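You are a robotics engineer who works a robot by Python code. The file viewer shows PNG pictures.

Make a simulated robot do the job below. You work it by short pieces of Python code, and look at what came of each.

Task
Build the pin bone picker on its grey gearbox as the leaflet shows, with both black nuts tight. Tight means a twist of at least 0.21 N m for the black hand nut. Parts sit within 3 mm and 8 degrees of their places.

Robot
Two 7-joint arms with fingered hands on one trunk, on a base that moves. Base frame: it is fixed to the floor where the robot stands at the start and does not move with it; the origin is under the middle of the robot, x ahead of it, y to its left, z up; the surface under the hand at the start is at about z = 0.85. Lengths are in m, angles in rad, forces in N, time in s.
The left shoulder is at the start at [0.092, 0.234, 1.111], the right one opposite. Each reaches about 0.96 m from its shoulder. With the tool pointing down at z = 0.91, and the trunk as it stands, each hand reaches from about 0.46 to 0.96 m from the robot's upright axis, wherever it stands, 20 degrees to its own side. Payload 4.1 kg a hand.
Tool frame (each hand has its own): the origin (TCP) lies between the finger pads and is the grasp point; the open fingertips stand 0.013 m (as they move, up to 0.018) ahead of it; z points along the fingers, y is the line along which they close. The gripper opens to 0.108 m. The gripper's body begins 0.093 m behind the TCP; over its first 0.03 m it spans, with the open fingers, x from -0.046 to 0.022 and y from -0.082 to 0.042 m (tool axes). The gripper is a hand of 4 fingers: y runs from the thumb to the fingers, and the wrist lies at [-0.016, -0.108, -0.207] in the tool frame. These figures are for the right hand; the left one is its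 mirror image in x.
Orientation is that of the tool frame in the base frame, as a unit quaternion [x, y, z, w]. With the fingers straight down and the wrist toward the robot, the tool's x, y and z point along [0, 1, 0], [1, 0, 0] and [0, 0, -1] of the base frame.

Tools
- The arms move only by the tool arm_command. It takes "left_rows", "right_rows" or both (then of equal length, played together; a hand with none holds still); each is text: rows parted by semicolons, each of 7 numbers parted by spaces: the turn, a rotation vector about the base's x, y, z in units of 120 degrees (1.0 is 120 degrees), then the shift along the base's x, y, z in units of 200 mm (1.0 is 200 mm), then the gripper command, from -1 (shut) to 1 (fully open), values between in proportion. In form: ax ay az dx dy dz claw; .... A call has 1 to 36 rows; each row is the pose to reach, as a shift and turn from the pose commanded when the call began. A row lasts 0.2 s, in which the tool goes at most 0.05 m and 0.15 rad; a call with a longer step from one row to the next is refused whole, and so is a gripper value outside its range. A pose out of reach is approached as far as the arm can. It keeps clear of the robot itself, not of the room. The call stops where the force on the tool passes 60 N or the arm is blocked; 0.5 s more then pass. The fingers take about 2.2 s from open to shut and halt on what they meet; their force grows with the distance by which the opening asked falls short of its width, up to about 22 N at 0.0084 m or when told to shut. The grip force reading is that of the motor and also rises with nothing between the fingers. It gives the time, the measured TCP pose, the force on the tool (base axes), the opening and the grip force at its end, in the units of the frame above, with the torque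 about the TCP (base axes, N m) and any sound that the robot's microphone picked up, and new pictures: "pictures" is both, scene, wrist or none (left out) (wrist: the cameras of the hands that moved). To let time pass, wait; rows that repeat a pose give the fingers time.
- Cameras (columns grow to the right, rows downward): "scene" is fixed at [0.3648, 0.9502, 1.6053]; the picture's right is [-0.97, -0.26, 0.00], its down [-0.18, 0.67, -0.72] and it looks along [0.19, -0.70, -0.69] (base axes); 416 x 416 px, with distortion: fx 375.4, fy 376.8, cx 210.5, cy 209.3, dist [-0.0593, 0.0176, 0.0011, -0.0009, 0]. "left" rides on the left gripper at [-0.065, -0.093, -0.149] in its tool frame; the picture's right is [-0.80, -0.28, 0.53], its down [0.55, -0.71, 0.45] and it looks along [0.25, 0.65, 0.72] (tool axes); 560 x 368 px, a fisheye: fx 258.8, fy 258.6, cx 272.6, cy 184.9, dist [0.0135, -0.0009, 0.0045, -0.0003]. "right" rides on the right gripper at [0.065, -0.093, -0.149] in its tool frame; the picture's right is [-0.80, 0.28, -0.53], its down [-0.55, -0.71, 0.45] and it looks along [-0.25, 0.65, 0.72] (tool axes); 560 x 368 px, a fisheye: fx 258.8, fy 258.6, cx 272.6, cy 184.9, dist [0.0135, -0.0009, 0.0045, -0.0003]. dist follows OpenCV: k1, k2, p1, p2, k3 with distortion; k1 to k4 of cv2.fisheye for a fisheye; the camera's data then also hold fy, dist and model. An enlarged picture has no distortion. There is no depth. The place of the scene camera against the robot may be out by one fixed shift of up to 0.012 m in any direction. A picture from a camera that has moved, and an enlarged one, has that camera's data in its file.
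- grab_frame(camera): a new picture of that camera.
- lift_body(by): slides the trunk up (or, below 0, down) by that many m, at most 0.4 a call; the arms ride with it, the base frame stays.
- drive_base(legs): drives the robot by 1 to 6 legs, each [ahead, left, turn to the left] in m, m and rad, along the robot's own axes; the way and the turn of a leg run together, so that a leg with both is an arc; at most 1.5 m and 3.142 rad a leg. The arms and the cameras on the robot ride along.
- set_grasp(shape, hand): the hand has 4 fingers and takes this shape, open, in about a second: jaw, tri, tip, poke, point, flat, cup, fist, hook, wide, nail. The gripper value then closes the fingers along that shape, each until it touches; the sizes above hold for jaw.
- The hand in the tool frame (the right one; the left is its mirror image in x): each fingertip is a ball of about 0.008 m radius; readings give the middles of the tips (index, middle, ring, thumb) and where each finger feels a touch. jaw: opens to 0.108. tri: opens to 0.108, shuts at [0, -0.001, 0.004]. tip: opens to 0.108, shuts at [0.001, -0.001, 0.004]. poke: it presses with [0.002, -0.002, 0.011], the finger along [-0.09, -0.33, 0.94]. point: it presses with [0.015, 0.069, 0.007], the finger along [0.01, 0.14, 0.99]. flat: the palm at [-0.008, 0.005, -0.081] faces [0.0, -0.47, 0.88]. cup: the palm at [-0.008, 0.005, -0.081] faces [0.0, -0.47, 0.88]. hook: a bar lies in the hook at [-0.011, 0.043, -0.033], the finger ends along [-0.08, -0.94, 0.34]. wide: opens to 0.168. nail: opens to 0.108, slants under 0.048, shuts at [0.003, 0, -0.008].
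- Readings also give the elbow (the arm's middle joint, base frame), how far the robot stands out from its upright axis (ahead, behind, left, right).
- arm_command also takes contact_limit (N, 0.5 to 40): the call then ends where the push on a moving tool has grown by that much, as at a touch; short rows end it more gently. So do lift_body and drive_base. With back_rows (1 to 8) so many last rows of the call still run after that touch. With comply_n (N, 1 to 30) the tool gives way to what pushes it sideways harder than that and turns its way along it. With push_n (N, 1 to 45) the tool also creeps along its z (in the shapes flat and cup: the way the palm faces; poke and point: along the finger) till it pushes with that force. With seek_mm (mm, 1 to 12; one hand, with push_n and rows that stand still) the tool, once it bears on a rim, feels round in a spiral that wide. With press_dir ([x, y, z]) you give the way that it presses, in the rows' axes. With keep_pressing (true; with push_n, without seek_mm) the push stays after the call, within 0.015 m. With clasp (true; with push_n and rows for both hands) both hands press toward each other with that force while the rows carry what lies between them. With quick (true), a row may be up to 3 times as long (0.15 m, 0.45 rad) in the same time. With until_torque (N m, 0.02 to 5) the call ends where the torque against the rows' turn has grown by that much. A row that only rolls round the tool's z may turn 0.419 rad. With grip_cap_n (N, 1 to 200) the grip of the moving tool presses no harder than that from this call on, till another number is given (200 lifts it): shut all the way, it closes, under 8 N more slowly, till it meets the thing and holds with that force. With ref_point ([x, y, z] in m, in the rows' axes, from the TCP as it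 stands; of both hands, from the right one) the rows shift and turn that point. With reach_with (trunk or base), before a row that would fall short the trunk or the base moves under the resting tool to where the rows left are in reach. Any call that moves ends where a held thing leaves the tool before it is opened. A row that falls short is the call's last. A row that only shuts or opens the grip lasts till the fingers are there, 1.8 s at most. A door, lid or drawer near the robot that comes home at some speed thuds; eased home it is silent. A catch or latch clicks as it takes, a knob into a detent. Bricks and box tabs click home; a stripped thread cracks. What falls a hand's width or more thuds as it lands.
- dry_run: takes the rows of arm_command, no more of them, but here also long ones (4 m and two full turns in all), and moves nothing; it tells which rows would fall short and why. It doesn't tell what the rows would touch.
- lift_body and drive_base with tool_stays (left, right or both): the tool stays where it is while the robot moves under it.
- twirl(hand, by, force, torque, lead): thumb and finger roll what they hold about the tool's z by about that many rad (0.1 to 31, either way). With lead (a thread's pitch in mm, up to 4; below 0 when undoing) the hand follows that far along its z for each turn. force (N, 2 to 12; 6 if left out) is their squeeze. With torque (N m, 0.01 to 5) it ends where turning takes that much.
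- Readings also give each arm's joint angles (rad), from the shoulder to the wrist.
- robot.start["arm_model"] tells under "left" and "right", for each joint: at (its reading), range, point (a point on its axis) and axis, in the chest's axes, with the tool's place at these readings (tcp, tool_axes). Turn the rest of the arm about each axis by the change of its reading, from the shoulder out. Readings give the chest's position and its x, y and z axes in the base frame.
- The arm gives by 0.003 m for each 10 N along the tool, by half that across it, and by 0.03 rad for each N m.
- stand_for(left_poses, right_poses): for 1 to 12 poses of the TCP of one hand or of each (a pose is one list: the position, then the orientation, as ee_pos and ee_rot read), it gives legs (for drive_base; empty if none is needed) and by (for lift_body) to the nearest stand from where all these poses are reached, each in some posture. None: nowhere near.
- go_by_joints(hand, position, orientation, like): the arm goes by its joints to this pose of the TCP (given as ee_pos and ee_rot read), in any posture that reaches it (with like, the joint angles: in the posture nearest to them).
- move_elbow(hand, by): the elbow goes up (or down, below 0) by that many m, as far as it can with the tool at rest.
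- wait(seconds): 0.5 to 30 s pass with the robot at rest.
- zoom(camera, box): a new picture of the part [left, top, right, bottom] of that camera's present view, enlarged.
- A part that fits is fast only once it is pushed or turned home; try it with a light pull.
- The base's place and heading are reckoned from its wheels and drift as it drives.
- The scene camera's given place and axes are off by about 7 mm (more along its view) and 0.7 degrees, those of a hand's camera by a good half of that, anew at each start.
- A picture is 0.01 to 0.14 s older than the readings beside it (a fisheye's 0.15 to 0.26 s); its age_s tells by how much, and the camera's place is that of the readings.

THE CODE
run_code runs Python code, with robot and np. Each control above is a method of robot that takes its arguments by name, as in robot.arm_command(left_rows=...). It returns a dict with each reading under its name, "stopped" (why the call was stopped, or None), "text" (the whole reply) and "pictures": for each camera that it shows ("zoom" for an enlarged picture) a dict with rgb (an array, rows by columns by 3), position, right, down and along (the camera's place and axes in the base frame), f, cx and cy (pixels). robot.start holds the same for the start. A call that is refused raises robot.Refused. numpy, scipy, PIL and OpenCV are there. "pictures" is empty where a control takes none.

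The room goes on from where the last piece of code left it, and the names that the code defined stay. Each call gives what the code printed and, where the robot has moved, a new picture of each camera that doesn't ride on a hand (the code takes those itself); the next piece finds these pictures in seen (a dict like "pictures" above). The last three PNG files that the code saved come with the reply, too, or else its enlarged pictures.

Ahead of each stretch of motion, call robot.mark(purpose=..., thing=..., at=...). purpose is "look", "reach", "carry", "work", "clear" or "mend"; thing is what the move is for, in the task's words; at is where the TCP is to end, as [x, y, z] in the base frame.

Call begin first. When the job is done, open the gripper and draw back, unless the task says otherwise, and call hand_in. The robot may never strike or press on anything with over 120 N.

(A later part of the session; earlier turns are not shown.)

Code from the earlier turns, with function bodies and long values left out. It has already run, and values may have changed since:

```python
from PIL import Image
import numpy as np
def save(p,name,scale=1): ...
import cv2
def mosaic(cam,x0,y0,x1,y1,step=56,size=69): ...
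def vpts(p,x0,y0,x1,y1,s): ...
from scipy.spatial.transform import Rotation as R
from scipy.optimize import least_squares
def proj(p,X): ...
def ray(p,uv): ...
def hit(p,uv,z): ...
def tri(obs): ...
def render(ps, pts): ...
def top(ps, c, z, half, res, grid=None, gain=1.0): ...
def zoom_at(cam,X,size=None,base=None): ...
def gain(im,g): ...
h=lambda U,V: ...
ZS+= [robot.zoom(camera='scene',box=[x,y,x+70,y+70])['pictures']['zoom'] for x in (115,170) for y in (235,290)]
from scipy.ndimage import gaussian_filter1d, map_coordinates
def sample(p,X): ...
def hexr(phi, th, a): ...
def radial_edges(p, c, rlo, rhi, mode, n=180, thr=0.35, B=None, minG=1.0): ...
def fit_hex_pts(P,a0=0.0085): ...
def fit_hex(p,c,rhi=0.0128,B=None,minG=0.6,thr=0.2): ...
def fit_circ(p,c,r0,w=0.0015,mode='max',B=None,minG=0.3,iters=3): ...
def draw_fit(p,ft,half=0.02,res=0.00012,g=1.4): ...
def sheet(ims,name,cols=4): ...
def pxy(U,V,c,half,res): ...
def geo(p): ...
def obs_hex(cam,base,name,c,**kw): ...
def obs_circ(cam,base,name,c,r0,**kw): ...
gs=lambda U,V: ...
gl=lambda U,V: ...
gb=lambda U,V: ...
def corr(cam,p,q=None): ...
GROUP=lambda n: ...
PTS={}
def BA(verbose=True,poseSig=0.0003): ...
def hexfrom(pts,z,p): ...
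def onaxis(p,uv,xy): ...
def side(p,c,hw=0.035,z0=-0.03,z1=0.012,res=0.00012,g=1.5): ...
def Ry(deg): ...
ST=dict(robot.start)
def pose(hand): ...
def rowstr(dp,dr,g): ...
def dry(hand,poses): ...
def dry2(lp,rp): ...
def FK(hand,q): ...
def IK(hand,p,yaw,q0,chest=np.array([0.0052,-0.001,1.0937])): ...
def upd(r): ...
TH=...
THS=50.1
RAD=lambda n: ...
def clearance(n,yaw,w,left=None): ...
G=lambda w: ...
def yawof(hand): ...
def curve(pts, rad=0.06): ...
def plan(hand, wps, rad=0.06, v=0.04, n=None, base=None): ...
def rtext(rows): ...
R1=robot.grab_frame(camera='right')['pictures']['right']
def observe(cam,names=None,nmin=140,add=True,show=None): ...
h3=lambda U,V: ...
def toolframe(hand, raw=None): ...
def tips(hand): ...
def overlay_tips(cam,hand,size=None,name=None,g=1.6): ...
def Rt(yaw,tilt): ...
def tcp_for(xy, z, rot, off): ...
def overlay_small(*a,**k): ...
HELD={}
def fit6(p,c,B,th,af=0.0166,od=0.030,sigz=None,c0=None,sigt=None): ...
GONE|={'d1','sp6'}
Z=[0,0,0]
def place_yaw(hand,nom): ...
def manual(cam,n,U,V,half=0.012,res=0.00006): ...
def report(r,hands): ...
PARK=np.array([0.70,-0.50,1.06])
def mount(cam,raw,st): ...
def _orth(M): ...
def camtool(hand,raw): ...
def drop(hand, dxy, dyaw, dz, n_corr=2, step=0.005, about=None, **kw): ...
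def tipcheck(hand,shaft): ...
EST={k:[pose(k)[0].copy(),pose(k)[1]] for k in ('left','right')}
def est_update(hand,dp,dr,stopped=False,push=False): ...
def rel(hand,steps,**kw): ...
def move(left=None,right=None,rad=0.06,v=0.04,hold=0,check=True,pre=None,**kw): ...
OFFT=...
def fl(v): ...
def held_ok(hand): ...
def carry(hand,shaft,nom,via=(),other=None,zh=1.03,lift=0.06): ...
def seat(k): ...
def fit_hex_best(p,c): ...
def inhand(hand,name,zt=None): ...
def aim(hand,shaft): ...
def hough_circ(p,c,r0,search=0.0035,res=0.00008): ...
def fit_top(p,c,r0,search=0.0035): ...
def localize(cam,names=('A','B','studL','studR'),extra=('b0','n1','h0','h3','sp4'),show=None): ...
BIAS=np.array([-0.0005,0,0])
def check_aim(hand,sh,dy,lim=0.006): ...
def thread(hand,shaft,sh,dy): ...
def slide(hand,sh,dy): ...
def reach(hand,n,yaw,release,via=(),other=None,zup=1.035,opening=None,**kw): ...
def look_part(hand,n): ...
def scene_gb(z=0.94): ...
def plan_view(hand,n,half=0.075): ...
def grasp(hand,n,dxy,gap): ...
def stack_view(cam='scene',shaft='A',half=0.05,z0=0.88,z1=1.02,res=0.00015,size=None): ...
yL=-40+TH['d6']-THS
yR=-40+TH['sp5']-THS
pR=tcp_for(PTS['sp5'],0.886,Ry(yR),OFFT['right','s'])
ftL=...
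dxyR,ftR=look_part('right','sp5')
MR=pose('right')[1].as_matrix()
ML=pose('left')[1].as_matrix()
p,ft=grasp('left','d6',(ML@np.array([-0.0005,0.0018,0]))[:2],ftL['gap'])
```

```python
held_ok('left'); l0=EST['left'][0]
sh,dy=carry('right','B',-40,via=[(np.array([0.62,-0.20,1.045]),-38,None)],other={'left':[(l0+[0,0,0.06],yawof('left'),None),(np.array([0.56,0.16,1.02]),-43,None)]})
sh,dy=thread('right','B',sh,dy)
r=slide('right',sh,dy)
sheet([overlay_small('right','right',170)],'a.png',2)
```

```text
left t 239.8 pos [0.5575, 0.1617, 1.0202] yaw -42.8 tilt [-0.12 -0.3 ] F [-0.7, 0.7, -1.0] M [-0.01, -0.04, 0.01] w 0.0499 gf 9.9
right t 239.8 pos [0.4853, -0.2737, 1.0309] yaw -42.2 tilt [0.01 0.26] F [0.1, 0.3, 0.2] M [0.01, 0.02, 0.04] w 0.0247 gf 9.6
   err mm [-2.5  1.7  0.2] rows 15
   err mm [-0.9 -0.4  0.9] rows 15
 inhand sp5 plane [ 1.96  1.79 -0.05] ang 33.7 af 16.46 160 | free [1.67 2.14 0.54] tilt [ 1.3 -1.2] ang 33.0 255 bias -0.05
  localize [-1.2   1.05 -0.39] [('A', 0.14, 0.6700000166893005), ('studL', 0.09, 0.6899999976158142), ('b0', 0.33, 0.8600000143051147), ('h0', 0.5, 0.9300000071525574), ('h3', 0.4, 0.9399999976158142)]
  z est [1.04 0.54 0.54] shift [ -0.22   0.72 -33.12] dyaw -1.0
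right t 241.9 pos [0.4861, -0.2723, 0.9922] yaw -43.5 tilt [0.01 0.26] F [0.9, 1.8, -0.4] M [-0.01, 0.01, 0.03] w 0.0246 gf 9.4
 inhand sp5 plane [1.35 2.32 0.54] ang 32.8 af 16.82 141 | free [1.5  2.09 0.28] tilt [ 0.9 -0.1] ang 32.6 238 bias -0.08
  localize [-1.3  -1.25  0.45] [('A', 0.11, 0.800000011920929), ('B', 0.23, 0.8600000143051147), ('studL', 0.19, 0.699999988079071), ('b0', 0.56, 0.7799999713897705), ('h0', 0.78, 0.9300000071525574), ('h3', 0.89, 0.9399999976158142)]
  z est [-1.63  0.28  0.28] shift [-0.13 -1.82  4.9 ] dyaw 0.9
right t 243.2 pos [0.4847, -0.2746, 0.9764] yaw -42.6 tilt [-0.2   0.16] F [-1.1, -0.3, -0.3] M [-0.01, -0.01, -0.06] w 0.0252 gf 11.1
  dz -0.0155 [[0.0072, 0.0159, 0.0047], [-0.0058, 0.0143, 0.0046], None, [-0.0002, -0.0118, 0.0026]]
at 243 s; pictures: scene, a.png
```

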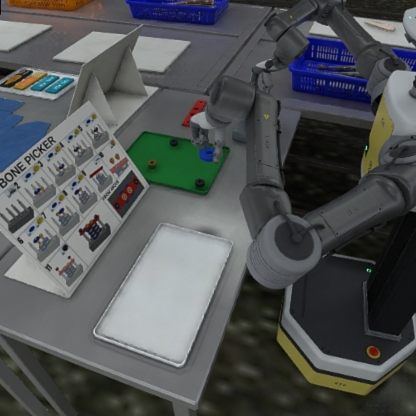

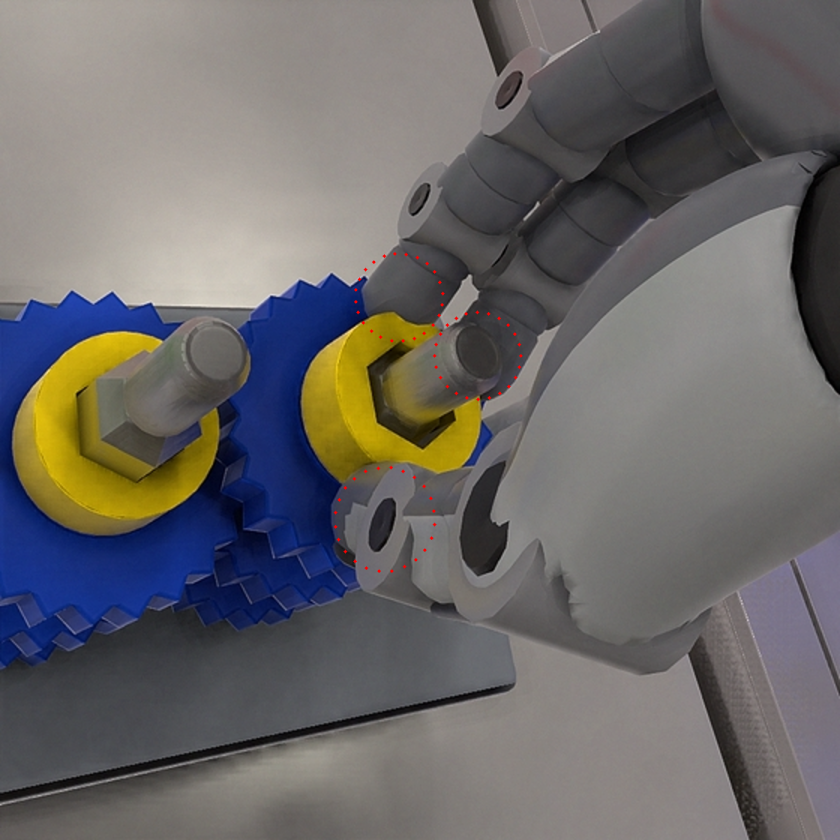

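```python
r0=EST['right'][0]; WAIT=np.array([0.71,-0.46,1.03])
robot.mark(purpose='clear',thing='yellow spacer',at=fl(np.r_[r0[:2],1.03]))
r=move(right=[(np.r_[r0[:2],1.03],yawof('right'),None)],pre={'right':[0.038]},v=0.03)
yL=place_yaw('left',-40); pL=tcp_for(PTS['A'],1.031,Ry(yL),HELD['left']['c'])
robot.mark(purpose='carry',thing='blue disc',at=fl(np.r_[pL[:2],0.977]))
r=move(right=[(WAIT,-15,0.05)],left=[(pL+[0.012,0.06,0.007],yL,None),(pL,yL,None)],rad=0.03)
sh,dy=aim('left','A')
sh,dy=thread('left','A',sh,dy)
r=slide('left',sh+BIAS*0.5,dy)
sheet([overlay_small('left','left',170)],'a.png',2)
save(robot.grab_frame(camera='right')['pictures']['right'],'b.png',2)
```

```text
right t 245.5 pos [0.487, -0.2754, 1.0299] yaw -42.6 tilt [-0.12 -0.3 ] F [-1.0, -0.2, -0.7] M [-0.02, -0.02, 0.02] w 0.0394 gf 0.0
   err mm [ 1.6 -0.9 -0.1] rows 4
left t 248.5 pos [0.4989, -0.2318, 1.0309] yaw -40.5 tilt [0.1  0.05] F [-0.4, -0.4, 0.0] M [0.01, 0.0, 0.01] w 0.0494 gf 8.5
right t 248.5 pos [0.7085, -0.4585, 1.0303] yaw -15.1 tilt [-0.05  0.25] F [0.6, -0.4, -0.2] M [-0.03, 0.01, -0.01] w 0.0489 gf 0.0
   err mm [ 2.9 -2.2 -0.1] rows 12
   err mm [-1.5  1.5  0.3] rows 12
 inhand d6 plane [ 0.38  0.22 -1.33] ang 29.6 af 16.47 178 | free [1.23 1.4  0.49] tilt [0.4 0.1] ang 29.5 334 bias -0.07
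  localize [ 0.46 -1.34 -0.07] [('B', 0.07, 0.6800000071525574), ('studL', 0.08, 0.75), ('studR', 0.02, 0.6499999761581421), ('b0', 0.09, 0.800000011920929), ('h3', 0.29, 0.9200000166893005)]
  z est [ 0.2  -0.31 -0.31] shift [ -3.27   1.84 -32.9 ] dyaw 1.0
left t 251.4 pos [0.4949, -0.2272, 0.996] yaw -39.6 tilt [-0.15  0.31] F [0.0, 0.1, 0.4] M [0.0, -0.02, -0.05] w 0.0494 gf 9.0
 inhand d6 plane [ 0.93  0.91 -0.31] ang 29.5 af 16.50 171 | free [1.34 1.54 0.61] tilt [0.6 0.1] ang 29.5 346 bias -0.06
  localize [ 0.54 -0.44 -0.59] [('A', 0.07, 0.6899999976158142), ('B', 0.09, 0.7400000095367432), ('studR', 0.06, 0.6700000166893005), ('b0', 0.54, 0.8100000023841858), ('h3', 0.59, 0.9200000166893005)]
  z est [ 0.92 -0.19 -0.01] shift [ 0.94 -2.19  2.37] dyaw 0.2
left t 252.7 pos [0.4942, -0.2296, 0.9766] yaw -39.1 tilt [-0.05 -0.15] F [-0.2, -0.4, 0.8] M [-0.02, -0.01, -0.04] w 0.0498 gf 10.0
  dz -0.0181 [[-0.0083, 0.027, 0.0039], [0.0084, 0.0282, 0.004], None, [0.0033, -0.026, 0.0024]]
at 253 s; pictures: scene, a.png, b.png
```

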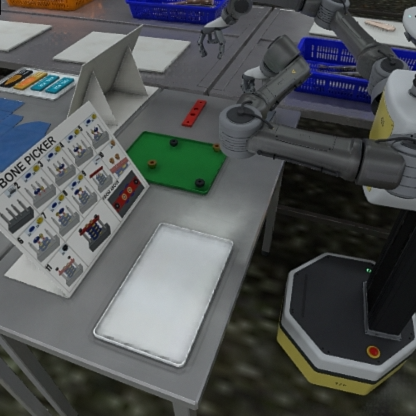

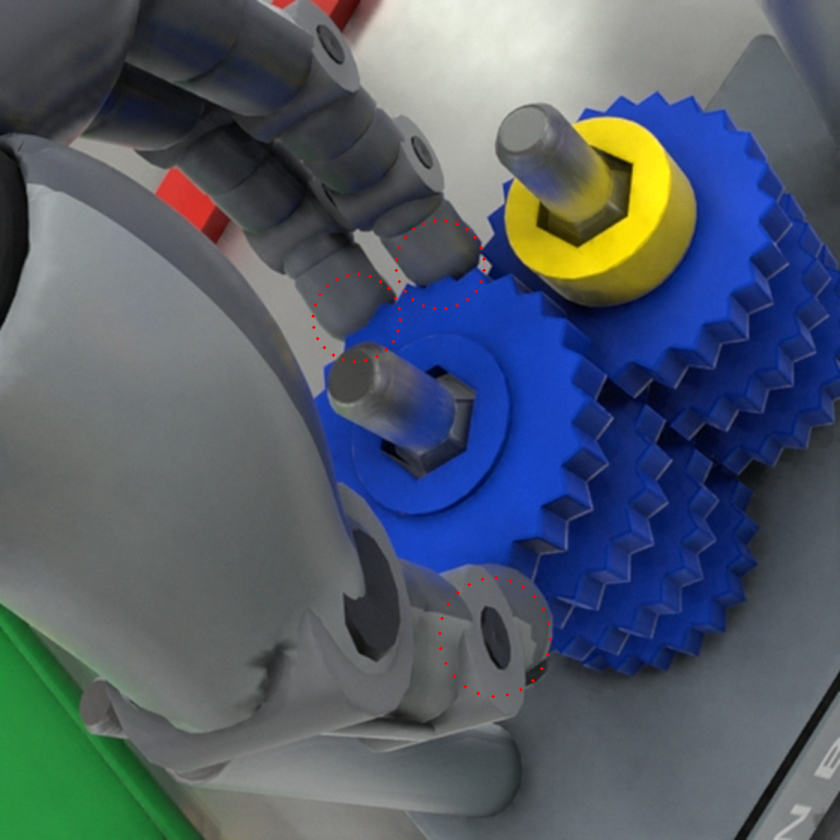

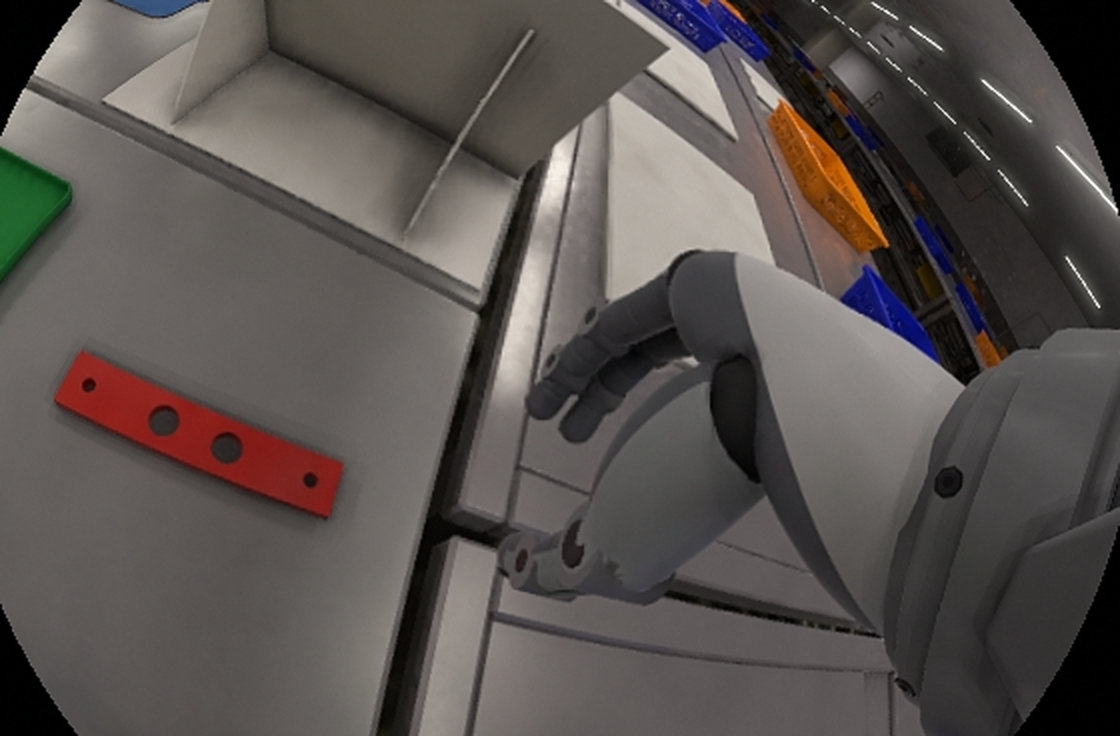

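```python
o=observe('right',names=['h0','h1','h2','h3']); BA(verbose=False,poseSig=0.0008)
for n in ('h0','h1','h2','h3','studL','A','B','studR','b0','b1'): print(n,PTS[n])
BC=(PTS['h0']+PTS['h3'])/2; d=PTS['h0']-PTS['h3']; yB=np.degrees(np.arctan2(d[1],d[0]))-90; print(BC,yB,np.linalg.norm(d),np.linalg.norm(PTS['studL']-PTS['studR']))
pR=tcp_for(BC,0.881,Ry(yB),np.array([-0.001,0.001,0])); yL=-35
pL=tcp_for(PTS['b1'],0.897,Ry(yL),np.array([0.0005,0.001,0])); l0=EST['left'][0]
robot.mark(purpose='reach',thing='red bridge and bush',at=fl(np.r_[pR[:2],0.862]))
r=move(left=[(np.r_[l0[:2],1.045],yawof('left'),None),(np.array([0.58,-0.12,1.035]),-38,0.048),(np.r_[pL[:2],0.945],yL,0.040),(pL,yL,None)],
       right=[(np.r_[pR[:2],0.94],yB,0.052),(pR,yB,None)],rad=[0.025,0.06,0.035],pre={'left':[0.062]})
sheet([overlay_small('left','left',150),overlay_small('right','right',220)],'a.png',2)
sheet([stack_view(shaft='A'),stack_view(shaft='B')],'b.png',2)
```

```text
right h0 [ 1.37 -1.07] 0 9.76 180
   right h1 [ 1.42 -1.29] 0 20.97 172
   right h2 [ 1.26 -1.62] 0 20.98 172
   right h3 [ 1.11 -1.61] 0 9.88 176
h0 [ 0.743  -0.2307  0.861 ]
h1 [ 0.7408 -0.2881  0.861 ]
h2 [ 0.7391 -0.333   0.8609]
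h3 [ 0.7369 -0.3905  0.8609]
studL [ 0.5072 -0.1736  1.0029]
A [ 0.4971 -0.2301  0.998 ]
B [ 0.4891 -0.2742  0.998 ]
studR [ 0.4789 -0.3308  1.0029]
b0 [ 0.5963 -0.0838  0.8751]
b1 [0.7756 0.0566 0.8752]
[ 0.7399 -0.3106  0.861 ] -2.204254843841383 0.1598763255021044 0.15974399686287327
left t 257.6 pos [0.7767, 0.0572, 0.8979] yaw -35.2 tilt [-0.1  -0.05] F [-0.2, -1.5, -0.2] M [0.0, 0.01, 0.01] w 0.0384 gf 0.0
right t 257.6 pos [0.7407, -0.3082, 0.8798] yaw -2.1 tilt [0.25 0.24] F [0.5, -0.3, -0.3] M [-0.01, -0.04, 0.02] w 0.0516 gf 0.0
   err mm [2.2 0.4 0.9] rows 15
   err mm [ 1.7  1.4 -1.2] rows 15
at 258 s; pictures: scene, a.png, b.png
```

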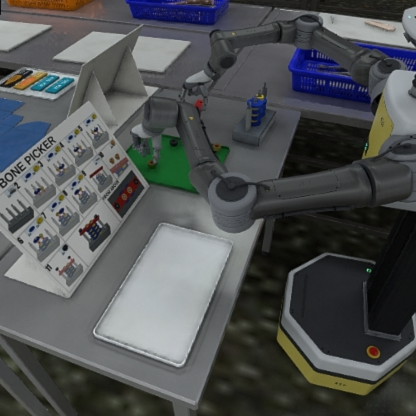

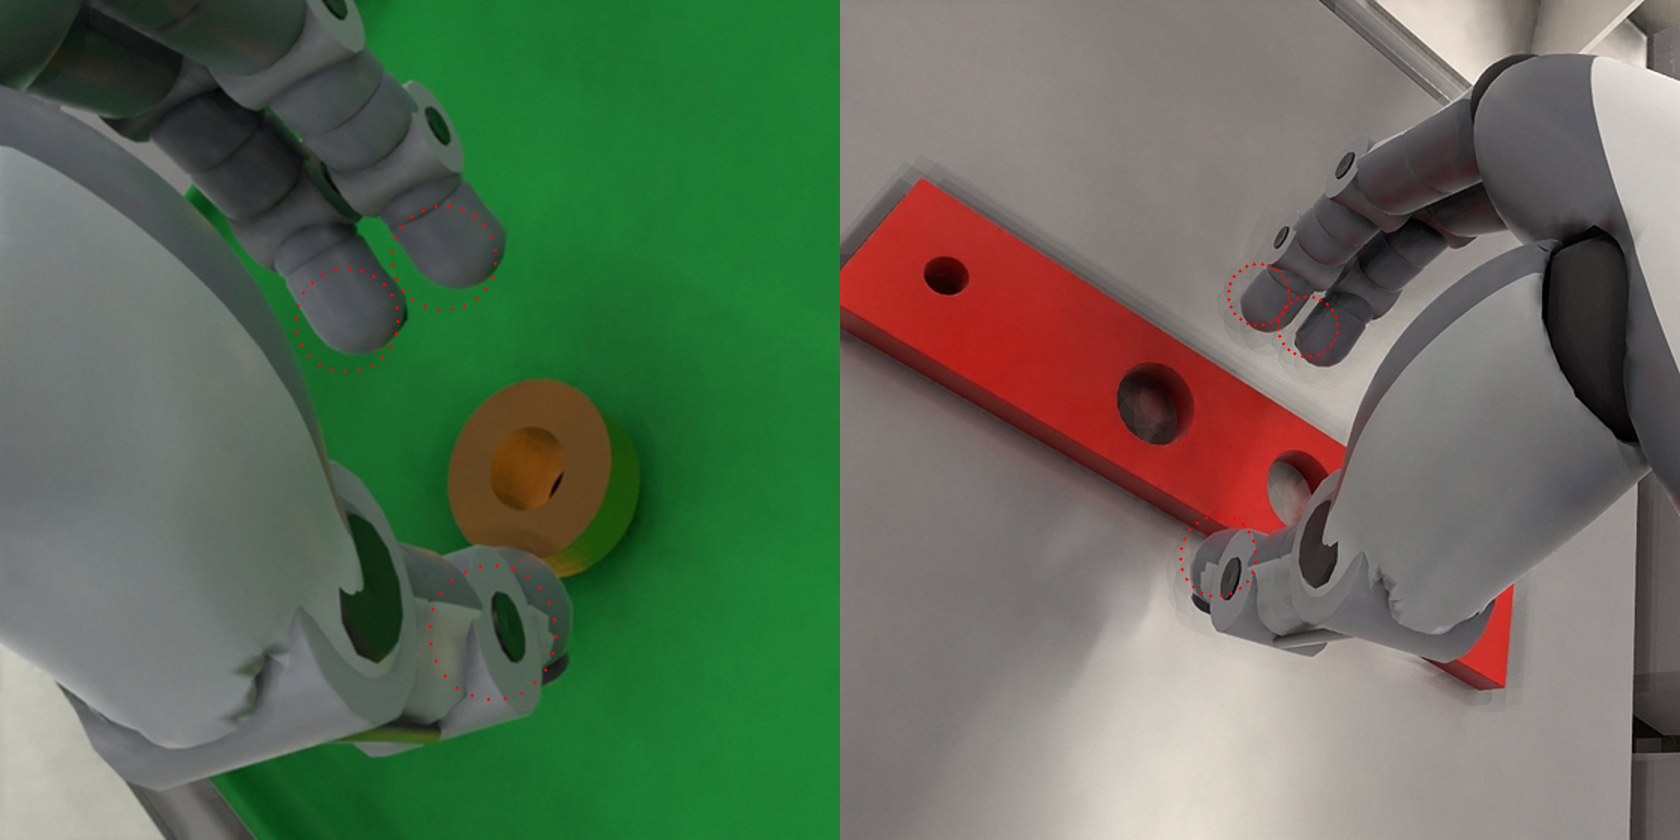

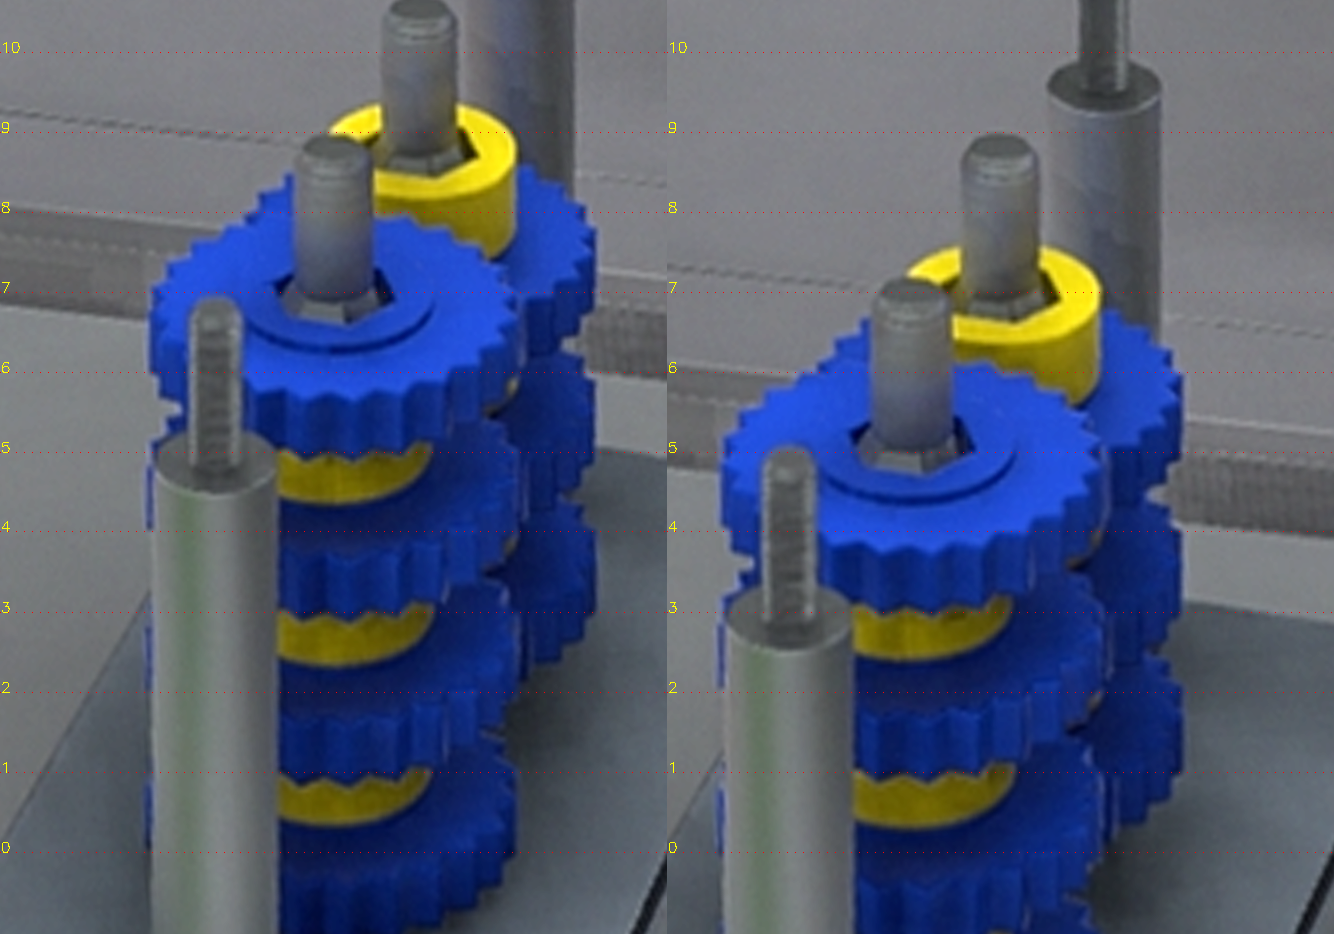

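```python
def edge_search(ps,X,N,w):
    # X model points (n,3), N unit normals in the face; returns (idx, camera pos, ray) of strongest edge
    out=[]; t=np.arange(-w,w+1e-9,0.00005)
    pts=X[:,None,:]+t[None,:,None]*N[:,None,:]; done=np.zeros(len(X),bool)
    for p in ps:
        I,uv=sample(p,pts); H,W,_=p['rgb'].shape
        G=np.linalg.norm(gaussian_filter1d(I,3,axis=1,order=1,mode='nearest'),axis=2)
        ok=(uv.min((1,2))>2)&(uv[...,0].max(1)<W-3)&(uv[...,1].max(1)<H-3)
        j=G.argmax(1)
        for i in np.nonzero(ok&~done&(j>1)&(j<len(t)-2)&(G.max(1)>0.4))[0]:
            out.append((i,p['position'],pts[i,j[i]]-p['position'])); done[i]=True
    return out
BR=dict(L=0.195,W=0.0378,r0=0.00485,r1=0.01045)
def bridge_model():
    X=[];N=[];K=[]
    for s,rr,k in ((0.0799,BR['r0'],0),(0.02245,BR['r1'],1),(-0.02245,BR['r1'],1),(-0.0799,BR['r0'],0)):
        for a in np.linspace(0,2*np.pi,60 if k else 48,endpoint=False): n=np.array([np.cos(a),np.sin(a),0]); X.append(np.array([0,s,0])+rr*n); N.append(n); K.append(k)
    for s in np.linspace(-0.094,0.094,95):
        for sg in (1,-1): X.append([sg*BR['W']/2,s,0]); N.append([sg,0,0]); K.append(2)
    for s in np.linspace(-0.017,0.017,24):
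        for sg in (1,-1): X.append([s,sg*BR['L']/2,0]); N.append([0,sg,0]); K.append(3)
    return np.array(X,float),np.array(N,float),np.array(K)
def fit_bridge(ps,c,B,free=(1,1,1,1,1,1),dims=False,w0=0.002):
    c=np.array(c,float); B=B.copy(); free=np.array(free,bool)
    for it,w in enumerate((w0,0.001,0.0006,0.0005)):
        X,N,K=bridge_model(); e=edge_search(ps,c+X@B.T,N@B.T,w); ii=np.array([x[0] for x in e]); C=np.array([x[1] for x in e]); D=np.array([x[2] for x in e])
        def f(x):
            q=np.zeros(6); q[free]=x[:free.sum()]; cc=c+q[:3]*1e-3; Bn=B@R.from_rotvec(q[3:]*0.01).as_matrix()
            P=(C+D*(((cc-C)@Bn[:,2])/(D@Bn[:,2]))[:,None]-cc)@Bn
            res=np.sum((P-X[ii])*N[ii],1)*1e3
            return res-x[-4:][K[ii]] if dims else res
        s=least_squares(f,np.zeros(free.sum()+(4 if dims else 0)),loss='cauchy',f_scale=0.3 if it==0 else 0.1); q=np.zeros(6); q[free]=s.x[:free.sum()]
        c=c+q[:3]*1e-3; B=B@R.from_rotvec(q[3:]*0.01).as_matrix()
        if dims:
            BR['r0']+=s.x[-4]*1e-3; BR['r1']+=s.x[-3]*1e-3; BR['W']+=2e-3*s.x[-2]; BR['L']+=2e-3*s.x[-1]
    return dict(c=c,B=B,n=int(np.sum(np.abs(s.fun)<0.15)),yaw=np.degrees(np.arctan2(B[1,0],B[0,0])),tilt=np.degrees(B[:2,2]))
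def bridge_pics(cam,c,B,ss=(0.08,0.03,-0.02,-0.08)):
    base=corr(cam,robot.grab_frame(camera=cam)['pictures'][cam]); H,W,_=base['rgb'].shape; out=[]
    for s in ss:
        u,v=proj(base,c+s*B[:,1])
        if 0<u<W and 0<v<H: out.append(corr(cam,zoom_at(cam,c+s*B[:,1],size=None if cam=='scene' else 110,base=base)))
    return out
def draw_bridge(ps,fb,res=0.00014):
    s,t=np.meshgrid(np.arange(0.11,-0.11,-res),np.arange(0.03,-0.03,-res)); im=gain(render(ps,fb['c']+t[...,None]*fb['B'][:,0]+s[...,None]*fb['B'][:,1]),1.5).copy()
    for x in bridge_model()[0][::2]: cv2.circle(im,(int((0.11-x[1])/res),int((0.03-x[0])/res)),1,(0,255,255),-1)
    return im
raw=robot.grab_frame(camera='right')['pictures']['right']; p0,M=camtool('right',raw)
B0=R.from_euler('z',yB,degrees=True).as_matrix(); psb=bridge_pics('right',BC,B0)
fb=fit_bridge(psb,BC,B0,dims=True); print(fb,BR,'in tool',M.T@(fb['c']-p0)*1e3,p0,pose('right')[0])
Image.fromarray(draw_bridge(psb,fb)).save('a.png')
def fit_ring(p,c,r1,r2,B=None,free_tilt=True):
    # two concentric circles on one face, full pose
    c=np.array(c,float); B=np.eye(3) if B is None else B.copy(); a=np.linspace(0,2*np.pi,150,endpoint=False); n=np.stack([np.cos(a),np.sin(a),0*a],1)
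    X=np.vstack([r1*n,r2*n]); N=np.vstack([n,n]); sg=np.r_[-np.ones(150),np.ones(150)]
    for it,w in enumerate((0.001,0.0006,0.0005)):
        e=edge_search([p],c+X@B.T,N@B.T,w); ii=np.array([x[0] for x in e]); C=np.array([x[1] for x in e]); D=np.array([x[2] for x in e])
        def f(q):
            cc=c+q[:3]*1e-3; Bn=B@R.from_rotvec([q[3]*0.01,q[4]*0.01,0]).as_matrix()
            P=(C+D*(((cc-C)@Bn[:,2])/(D@Bn[:,2]))[:,None]-cc)@Bn
            return np.r_[np.sum((P-X[ii])*N[ii],1)*1e3-q[5]*sg[ii],q[5]*0.3,q[3:5]*(0.001 if free_tilt else 1)]
        s=least_squares(f,np.zeros(6),loss='cauchy',f_scale=0.15 if it==0 else 0.07); q=s.x
        c=c+q[:3]*1e-3; B=B@R.from_rotvec([q[3]*0.01,q[4]*0.01,0]).as_matrix()
    return dict(c=c,B=B,n=int(np.sum(np.abs(s.fun)<0.12)),tilt=np.degrees(B[:2,2]),bias=q[5])
raw=robot.grab_frame(camera='left')['pictures']['left']; p0,M=camtool('left',raw); c=PTS['b1']+[0,0,0.5*(p0[2]-pose('left')[0][2])]
p=corr('left',zoom_at('left',c,base=corr('left',raw))); f1=fit_top(p,c,0.00635); f2=fit_circ(p,f1['c'],0.014,w=0.001); print(f1,f2,'in tool',M.T@(f1['c']-p0)*1e3)
print(fit_ring(p,f1['c'],f1['d']/2,f2['d']/2))
```

```text
{'c': array([ 0.7392, -0.3128,  0.8608]), 'B': array([[ 0.9993,  0.0375, -0.002 ],
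       [-0.0375,  0.9993, -0.0005],
       [ 0.002 ,  0.0006,  1.    ]]), 'n': 309, 'yaw': np.float64(-2.150169129186773), 'tilt': array([-0.1157, -0.0303])} {'L': np.float64(0.19553185802918815), 'W': np.float64(0.037599418300283245), 'r0': np.float64(0.004838907900087438), 'r1': np.float64(0.010413944214702459)} in tool [-2.0899  0.2372 20.3545] [ 0.7389 -0.3108  0.8811] [ 0.7407 -0.3082  0.8798]
{'c': array([0.7751, 0.0553, 0.8752]), 'd': np.float64(0.012750974202076212), 'n': 180, 'uv': array([278.5401, 254.4848]), 'score': np.float32(0.7049491)} {'c': array([0.7751, 0.0553, 0.8752]), 'd': np.float64(0.02795721575308239), 'n': 159, 'uv': array([278.5444, 254.6262])} in tool [-0.3249 -1.1873 22.6392]
{'c': array([0.7752, 0.0553, 0.875 ]), 'B': array([[ 1.    , -0.    , -0.0026],
       [-0.    ,  1.    , -0.0012],
       [ 0.0026,  0.0012,  1.    ]]), 'n': 268, 'tilt': array([-0.1518, -0.0694]), 'bias': np.float64(0.0003390823639786067)}
at 258 s; pictures: a.png
```

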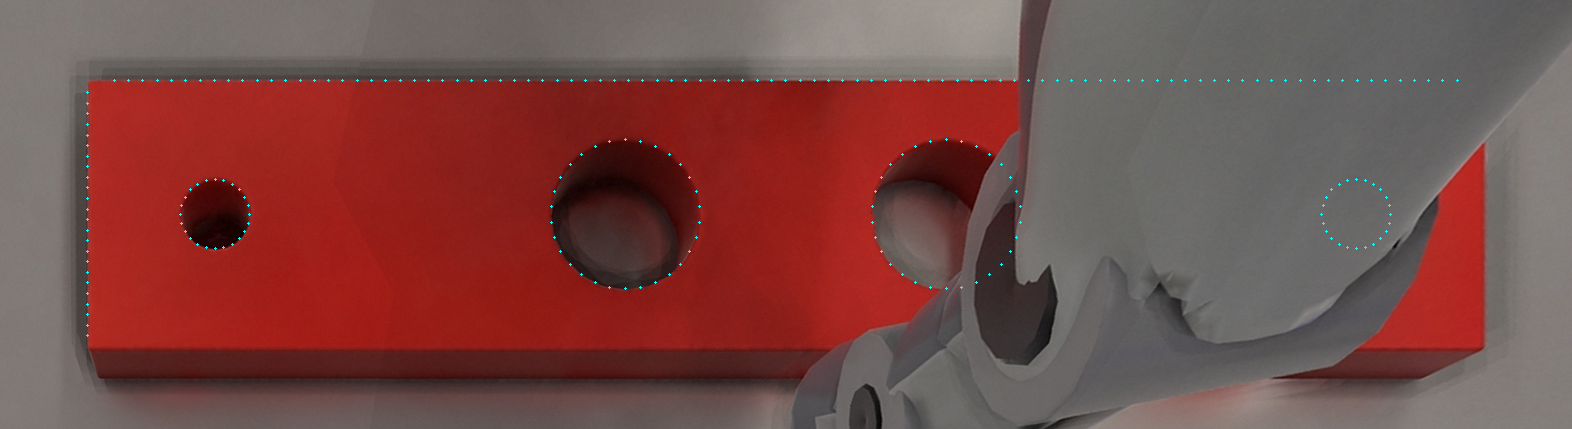

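```python
MR=pose('right')[1].as_matrix(); ML=pose('left')[1].as_matrix()
d=np.r_[(MR@np.array([-0.0009,-0.0005,0]))[:2],0]; dz=-0.0172; D=d+[0,0,dz]; s=0.030
robot.mark(purpose='reach',thing='red bridge',at=fl(np.r_[BC[:2],0.862]))
r=rel('right',[(d+[0,0,dz*0.15],None,None),(d+[0,0,dz*0.55],None,None),(d+[0,0,dz*0.85],None,None),(D,None,None),(D,None,None),(D,None,None),(D,None,s+0.011),(D,None,s+0.005),(D,None,s),(D,None,s)],push_n=2.5,grip_cap_n=200)
print(r.get('right_touch'))
def bridge_inhand(guess=None):
    raw=robot.grab_frame(camera='right')['pictures']['right']; p0,M=camtool('right',raw)
    c,B=guess if guess else (p0+M@HB['c'],M@HB['B'])
    ps=bridge_pics('right',c,B); fb=fit_bridge(ps,c,B); HB.update(c=M.T@(fb['c']-p0),B=M.T@fb['B'],fb=fb,p0=p0,M=M)
    print(' bridge in tool',(HB['c']*1e3).round(2),'yaw %.2f'%fb['yaw'],'rel %.2f'%(fb['yaw']-np.degrees(np.arctan2(M[1,1],M[0,1]))),'tilt',fb['tilt'].round(2),fb['n'])
    return ps,fb
HB={}
psb,fb=bridge_inhand((BC,B0)); Image.fromarray(draw_bridge(psb,fb)).save('a.png'); GONE|={'h0','h1','h2','h3'}
robot.mark(purpose='reach',thing='bush',at=fl(np.r_[PTS['b1'][:2],0.874]))
d=np.r_[(ML@np.array([-0.0006,-0.0017,0]))[:2],0]; dz=-0.0236; D=d+[0,0,dz]; s=0.019
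r=rel('left',[(d+[0,0,dz*0.15],None,None),(d+[0,0,dz*0.55],None,None),(d+[0,0,dz*0.85],None,None),(D,None,None),(D,None,None),(D,None,s+0.011),(D,None,s+0.007),(D,None,s+0.003),(D,None,s),(D,None,s)])
print(r.get('left_touch'))
RB1,RB2=0.006375,0.01398
def ring_inhand(hand,r1,r2,zt=None):
    raw=robot.grab_frame(camera=hand)['pictures'][hand]; p0,M=camtool(hand,raw)
    c=p0+M@(np.array([0.001,0.002,zt]) if zt is not None else HELD[hand]['c'])
    p=corr(hand,zoom_at(hand,c,base=corr(hand,raw))); f1=fit_top(p,c,r1,search=0.005); fr=fit_ring(p,f1['c'],r1,r2)
    HELD[hand]=dict(name='ring',c=M.T@(fr['c']-p0),world=fr['c'],B=fr['B'],p0=p0,M=M,n=fr['n'],tilt=fr['tilt'],plane=f1['c'])
    print(' ring in tool',(HELD[hand]['c']*1e3).round(2),'plane',(M.T@(f1['c']-p0)*1e3).round(2),'d %.2f'%(f1['d']*1e3),'tilt',fr['tilt'].round(1),fr['n'],'bias %.2f'%fr['bias'])
    return p,f1
p,f1=ring_inhand('left',RB1,RB2,zt=-0.001); GONE.add('b1')
sheet([overlay_small('left','left',130),overlay_small('right','right',150)],'b.png',2)
```

```text
right t 260.1 pos [0.7395, -0.3099, 0.8628] yaw -2.1 tilt [0.33 0.16] F [-0.1, -0.2, 2.8] M [0.04, 0.06, 0.0] w 0.0346 gf 17.7
[[0.0098, 0.0191, 0.0072], [-0.0085, 0.0176, 0.0034], None, [-0.001, -0.023, 0.0055]]
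 bridge in tool [-1.73 -1.26  2.93] yaw -2.35 rel -0.20 tilt [-4.55  0.16] 191
left t 263.4 pos [0.7733, 0.0575, 0.8724] yaw -35.2 tilt [-0.1  -0.05] F [-0.5, -1.1, 0.9] M [0.0, -0.01, -0.01] w 0.0235 gf 13.6
[[-0.0062, 0.0133, 0.0043], [0.0087, 0.0154, 0.0032], None, [0.0011, -0.0112, 0.0017]]
 ring in tool [ 3.25  3.43 -1.35] plane [ 3.41  3.65 -1.01] d 12.67 tilt [ 1.3 -0.8] 233 bias -0.00
at 263 s; pictures: scene, a.png, b.png
```

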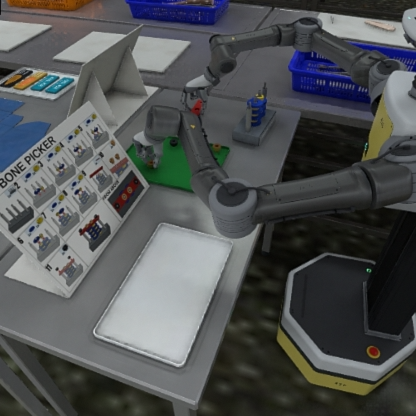

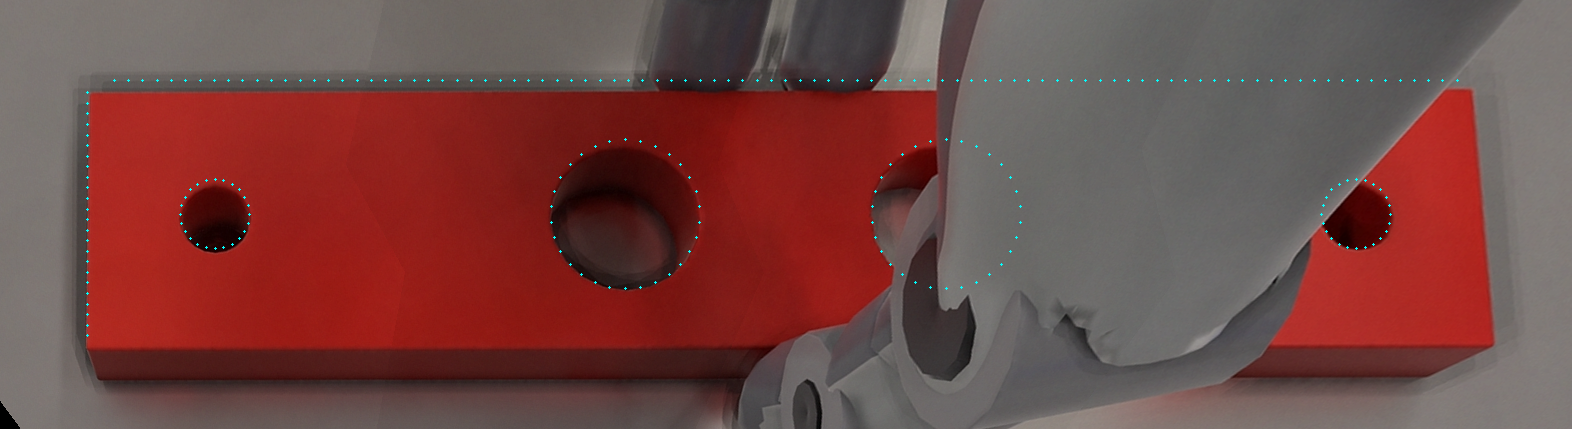

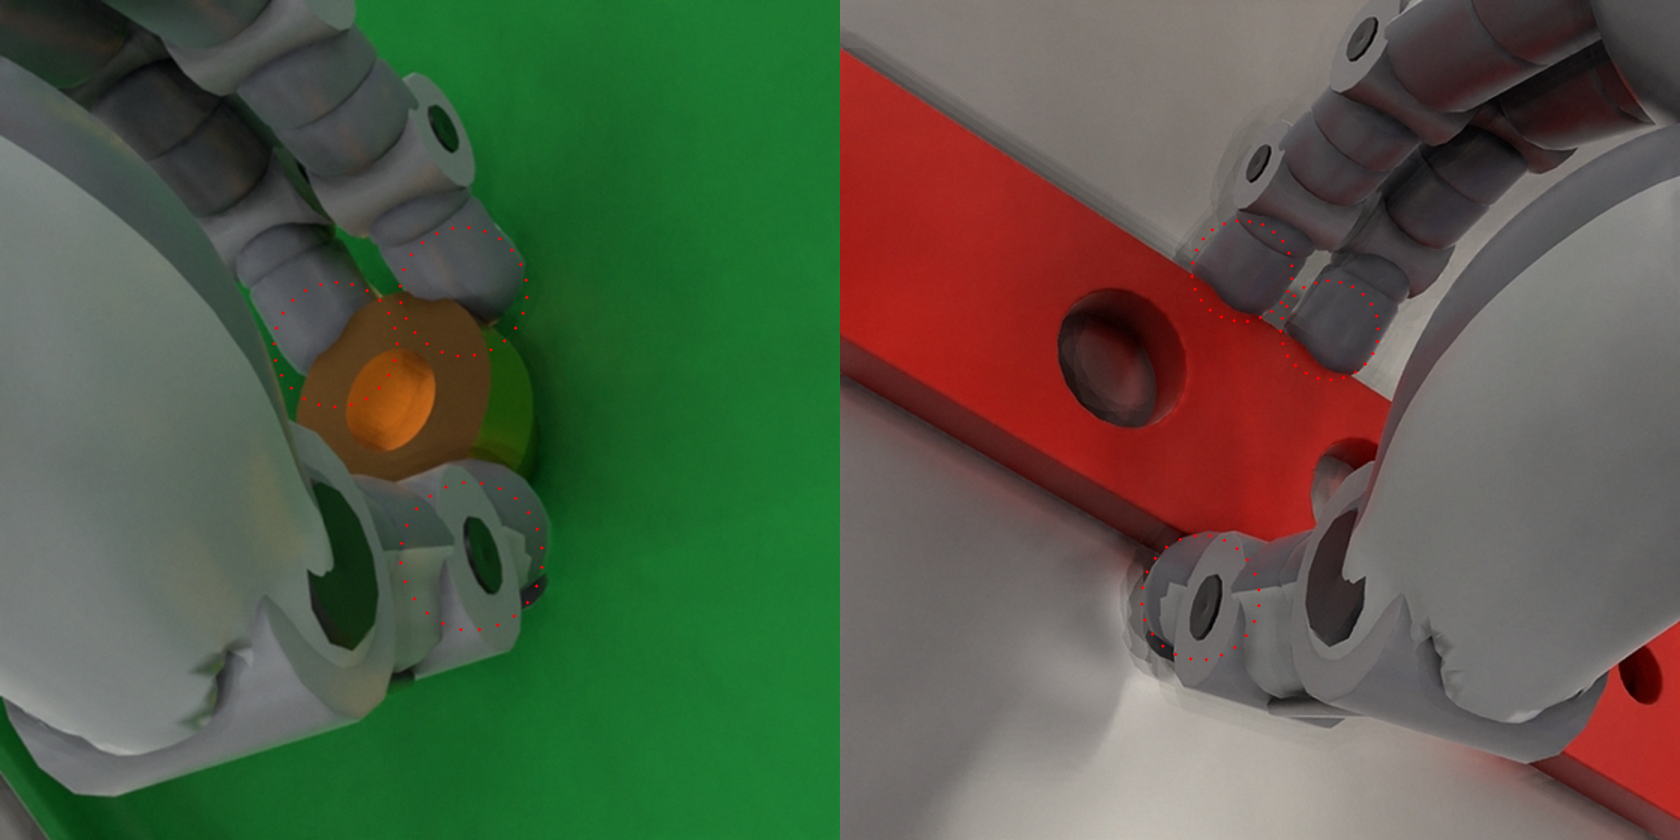

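```python
def bridge_inhand(guess=None):
    raw=robot.grab_frame(camera='right')['pictures']['right']; p0,M=camtool('right',raw)
    c,B=guess if guess else (p0+M@HB['c'],M@HB['B'])
    ps=bridge_pics('right',c,B); best=None
    for roll in (0,-3,3):
        Bg=B@R.from_euler('y',roll,degrees=True).as_matrix()
        f0=fit_bridge(ps,c,Bg,free=(1,1,0,0,0,1),w0=0.003); f1=fit_bridge(ps,f0['c'],f0['B'],w0=0.001)
        if best is None or f1['n']>best['n']: best=f1
        if best['n']>290: break
    fb=best; HB.update(c=M.T@(fb['c']-p0),B=M.T@fb['B'],fb=fb,p0=p0,M=M)
    print(' bridge in tool',(HB['c']*1e3).round(2),'yaw %.2f'%fb['yaw'],'rel %.2f'%(fb['yaw']-np.degrees(np.arctan2(M[1,1],M[0,1]))),'tilt',fb['tilt'].round(2),fb['n'])
    return ps,fb
psb,fb=bridge_inhand((BC,B0))
GC=(PTS['studL']+PTS['studR'])/2; d=PTS['studL']-PTS['studR']; yG=np.degrees(np.arctan2(d[1],d[0]))-90; print(GC,yG)
robot.mark(purpose='carry',thing='red bridge',at=fl(np.r_[GC[:2],0.994]))
r=rel('right',[([0,0,0.004],None,None),([0,0,0.011],None,None),([0,0,0.02],None,None)]); print(r.get('right_touch'))
psb,fb=bridge_inhand(); Image.fromarray(draw_bridge(psb,fb)).save('a.png')
```

```text
bridge in tool [-1.53 -2.19  3.21] yaw -1.92 rel 0.26 tilt [-0.08  0.01] 310
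[ 0.493  -0.2522  1.0029] -10.213850629742666
right t 264.5 pos [0.7384, -0.3101, 0.8822] yaw -2.1 tilt [0.17 0.16] F [-0.4, 0.1, -1.7] M [-0.02, -0.02, 0.0] w 0.0318 gf 5.3
[[0.0095, 0.0169, 0.0041], [-0.0091, 0.0166, 0.0045], None, [-0.0023, -0.0214, 0.0042]]
 bridge in tool [-1.5  -2.3   3.83] yaw -1.26 rel 0.93 tilt [-0.74  0.04] 294
at 264 s; pictures: scene, a.png
```

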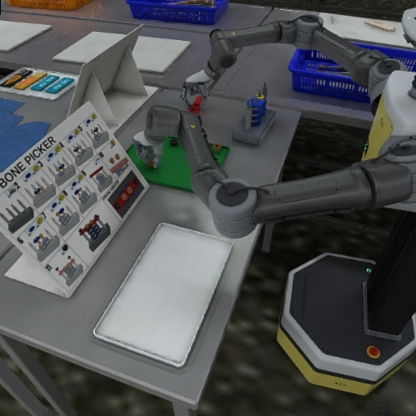

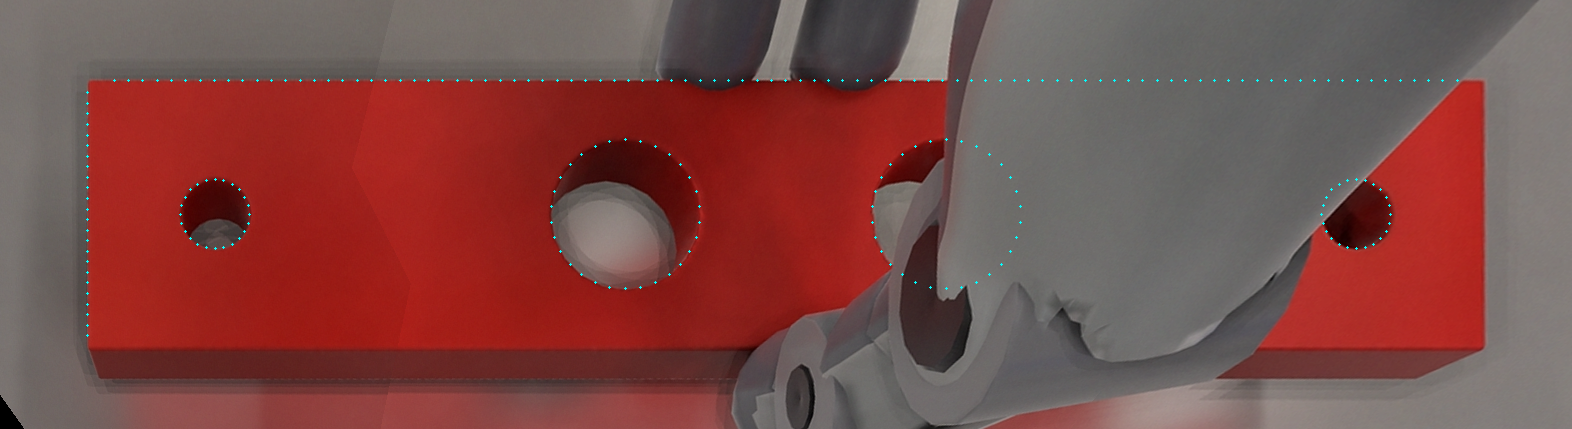

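```python
r=rel('right',[(Z,None,0.02),([0,0,0.002],None,None),([0,0,0.005],None,None),([0,0,0.008],None,None)],grip_cap_n=9); print(r.get('right_touch'),r['right_fingertips'])
psb,fb=bridge_inhand(); Image.fromarray(draw_bridge(psb,fb)).save('a.png')
```

```text
right t 265.8 pos [0.739, -0.3102, 0.8892] yaw -2.1 tilt [0.17 0.16] F [0.3, 0.1, -1.1] M [0.02, 0.0, 0.03] w 0.0322 gf 8.7
[[0.0082, 0.0171, 0.0042], [-0.0094, 0.0172, 0.0038], None, [-0.0022, -0.0208, 0.0042]] [[0.0087, 0.0222, 0.0041], [-0.0086, 0.0235, 0.0044], [-0.027, -0.0055, -0.0714], [-0.0022, -0.0277, 0.0034]]
 bridge in tool [-1.7  -2.18  3.84] yaw -1.74 rel 0.27 tilt [-1.04 -0.33] 294
at 266 s; pictures: scene, a.png
```

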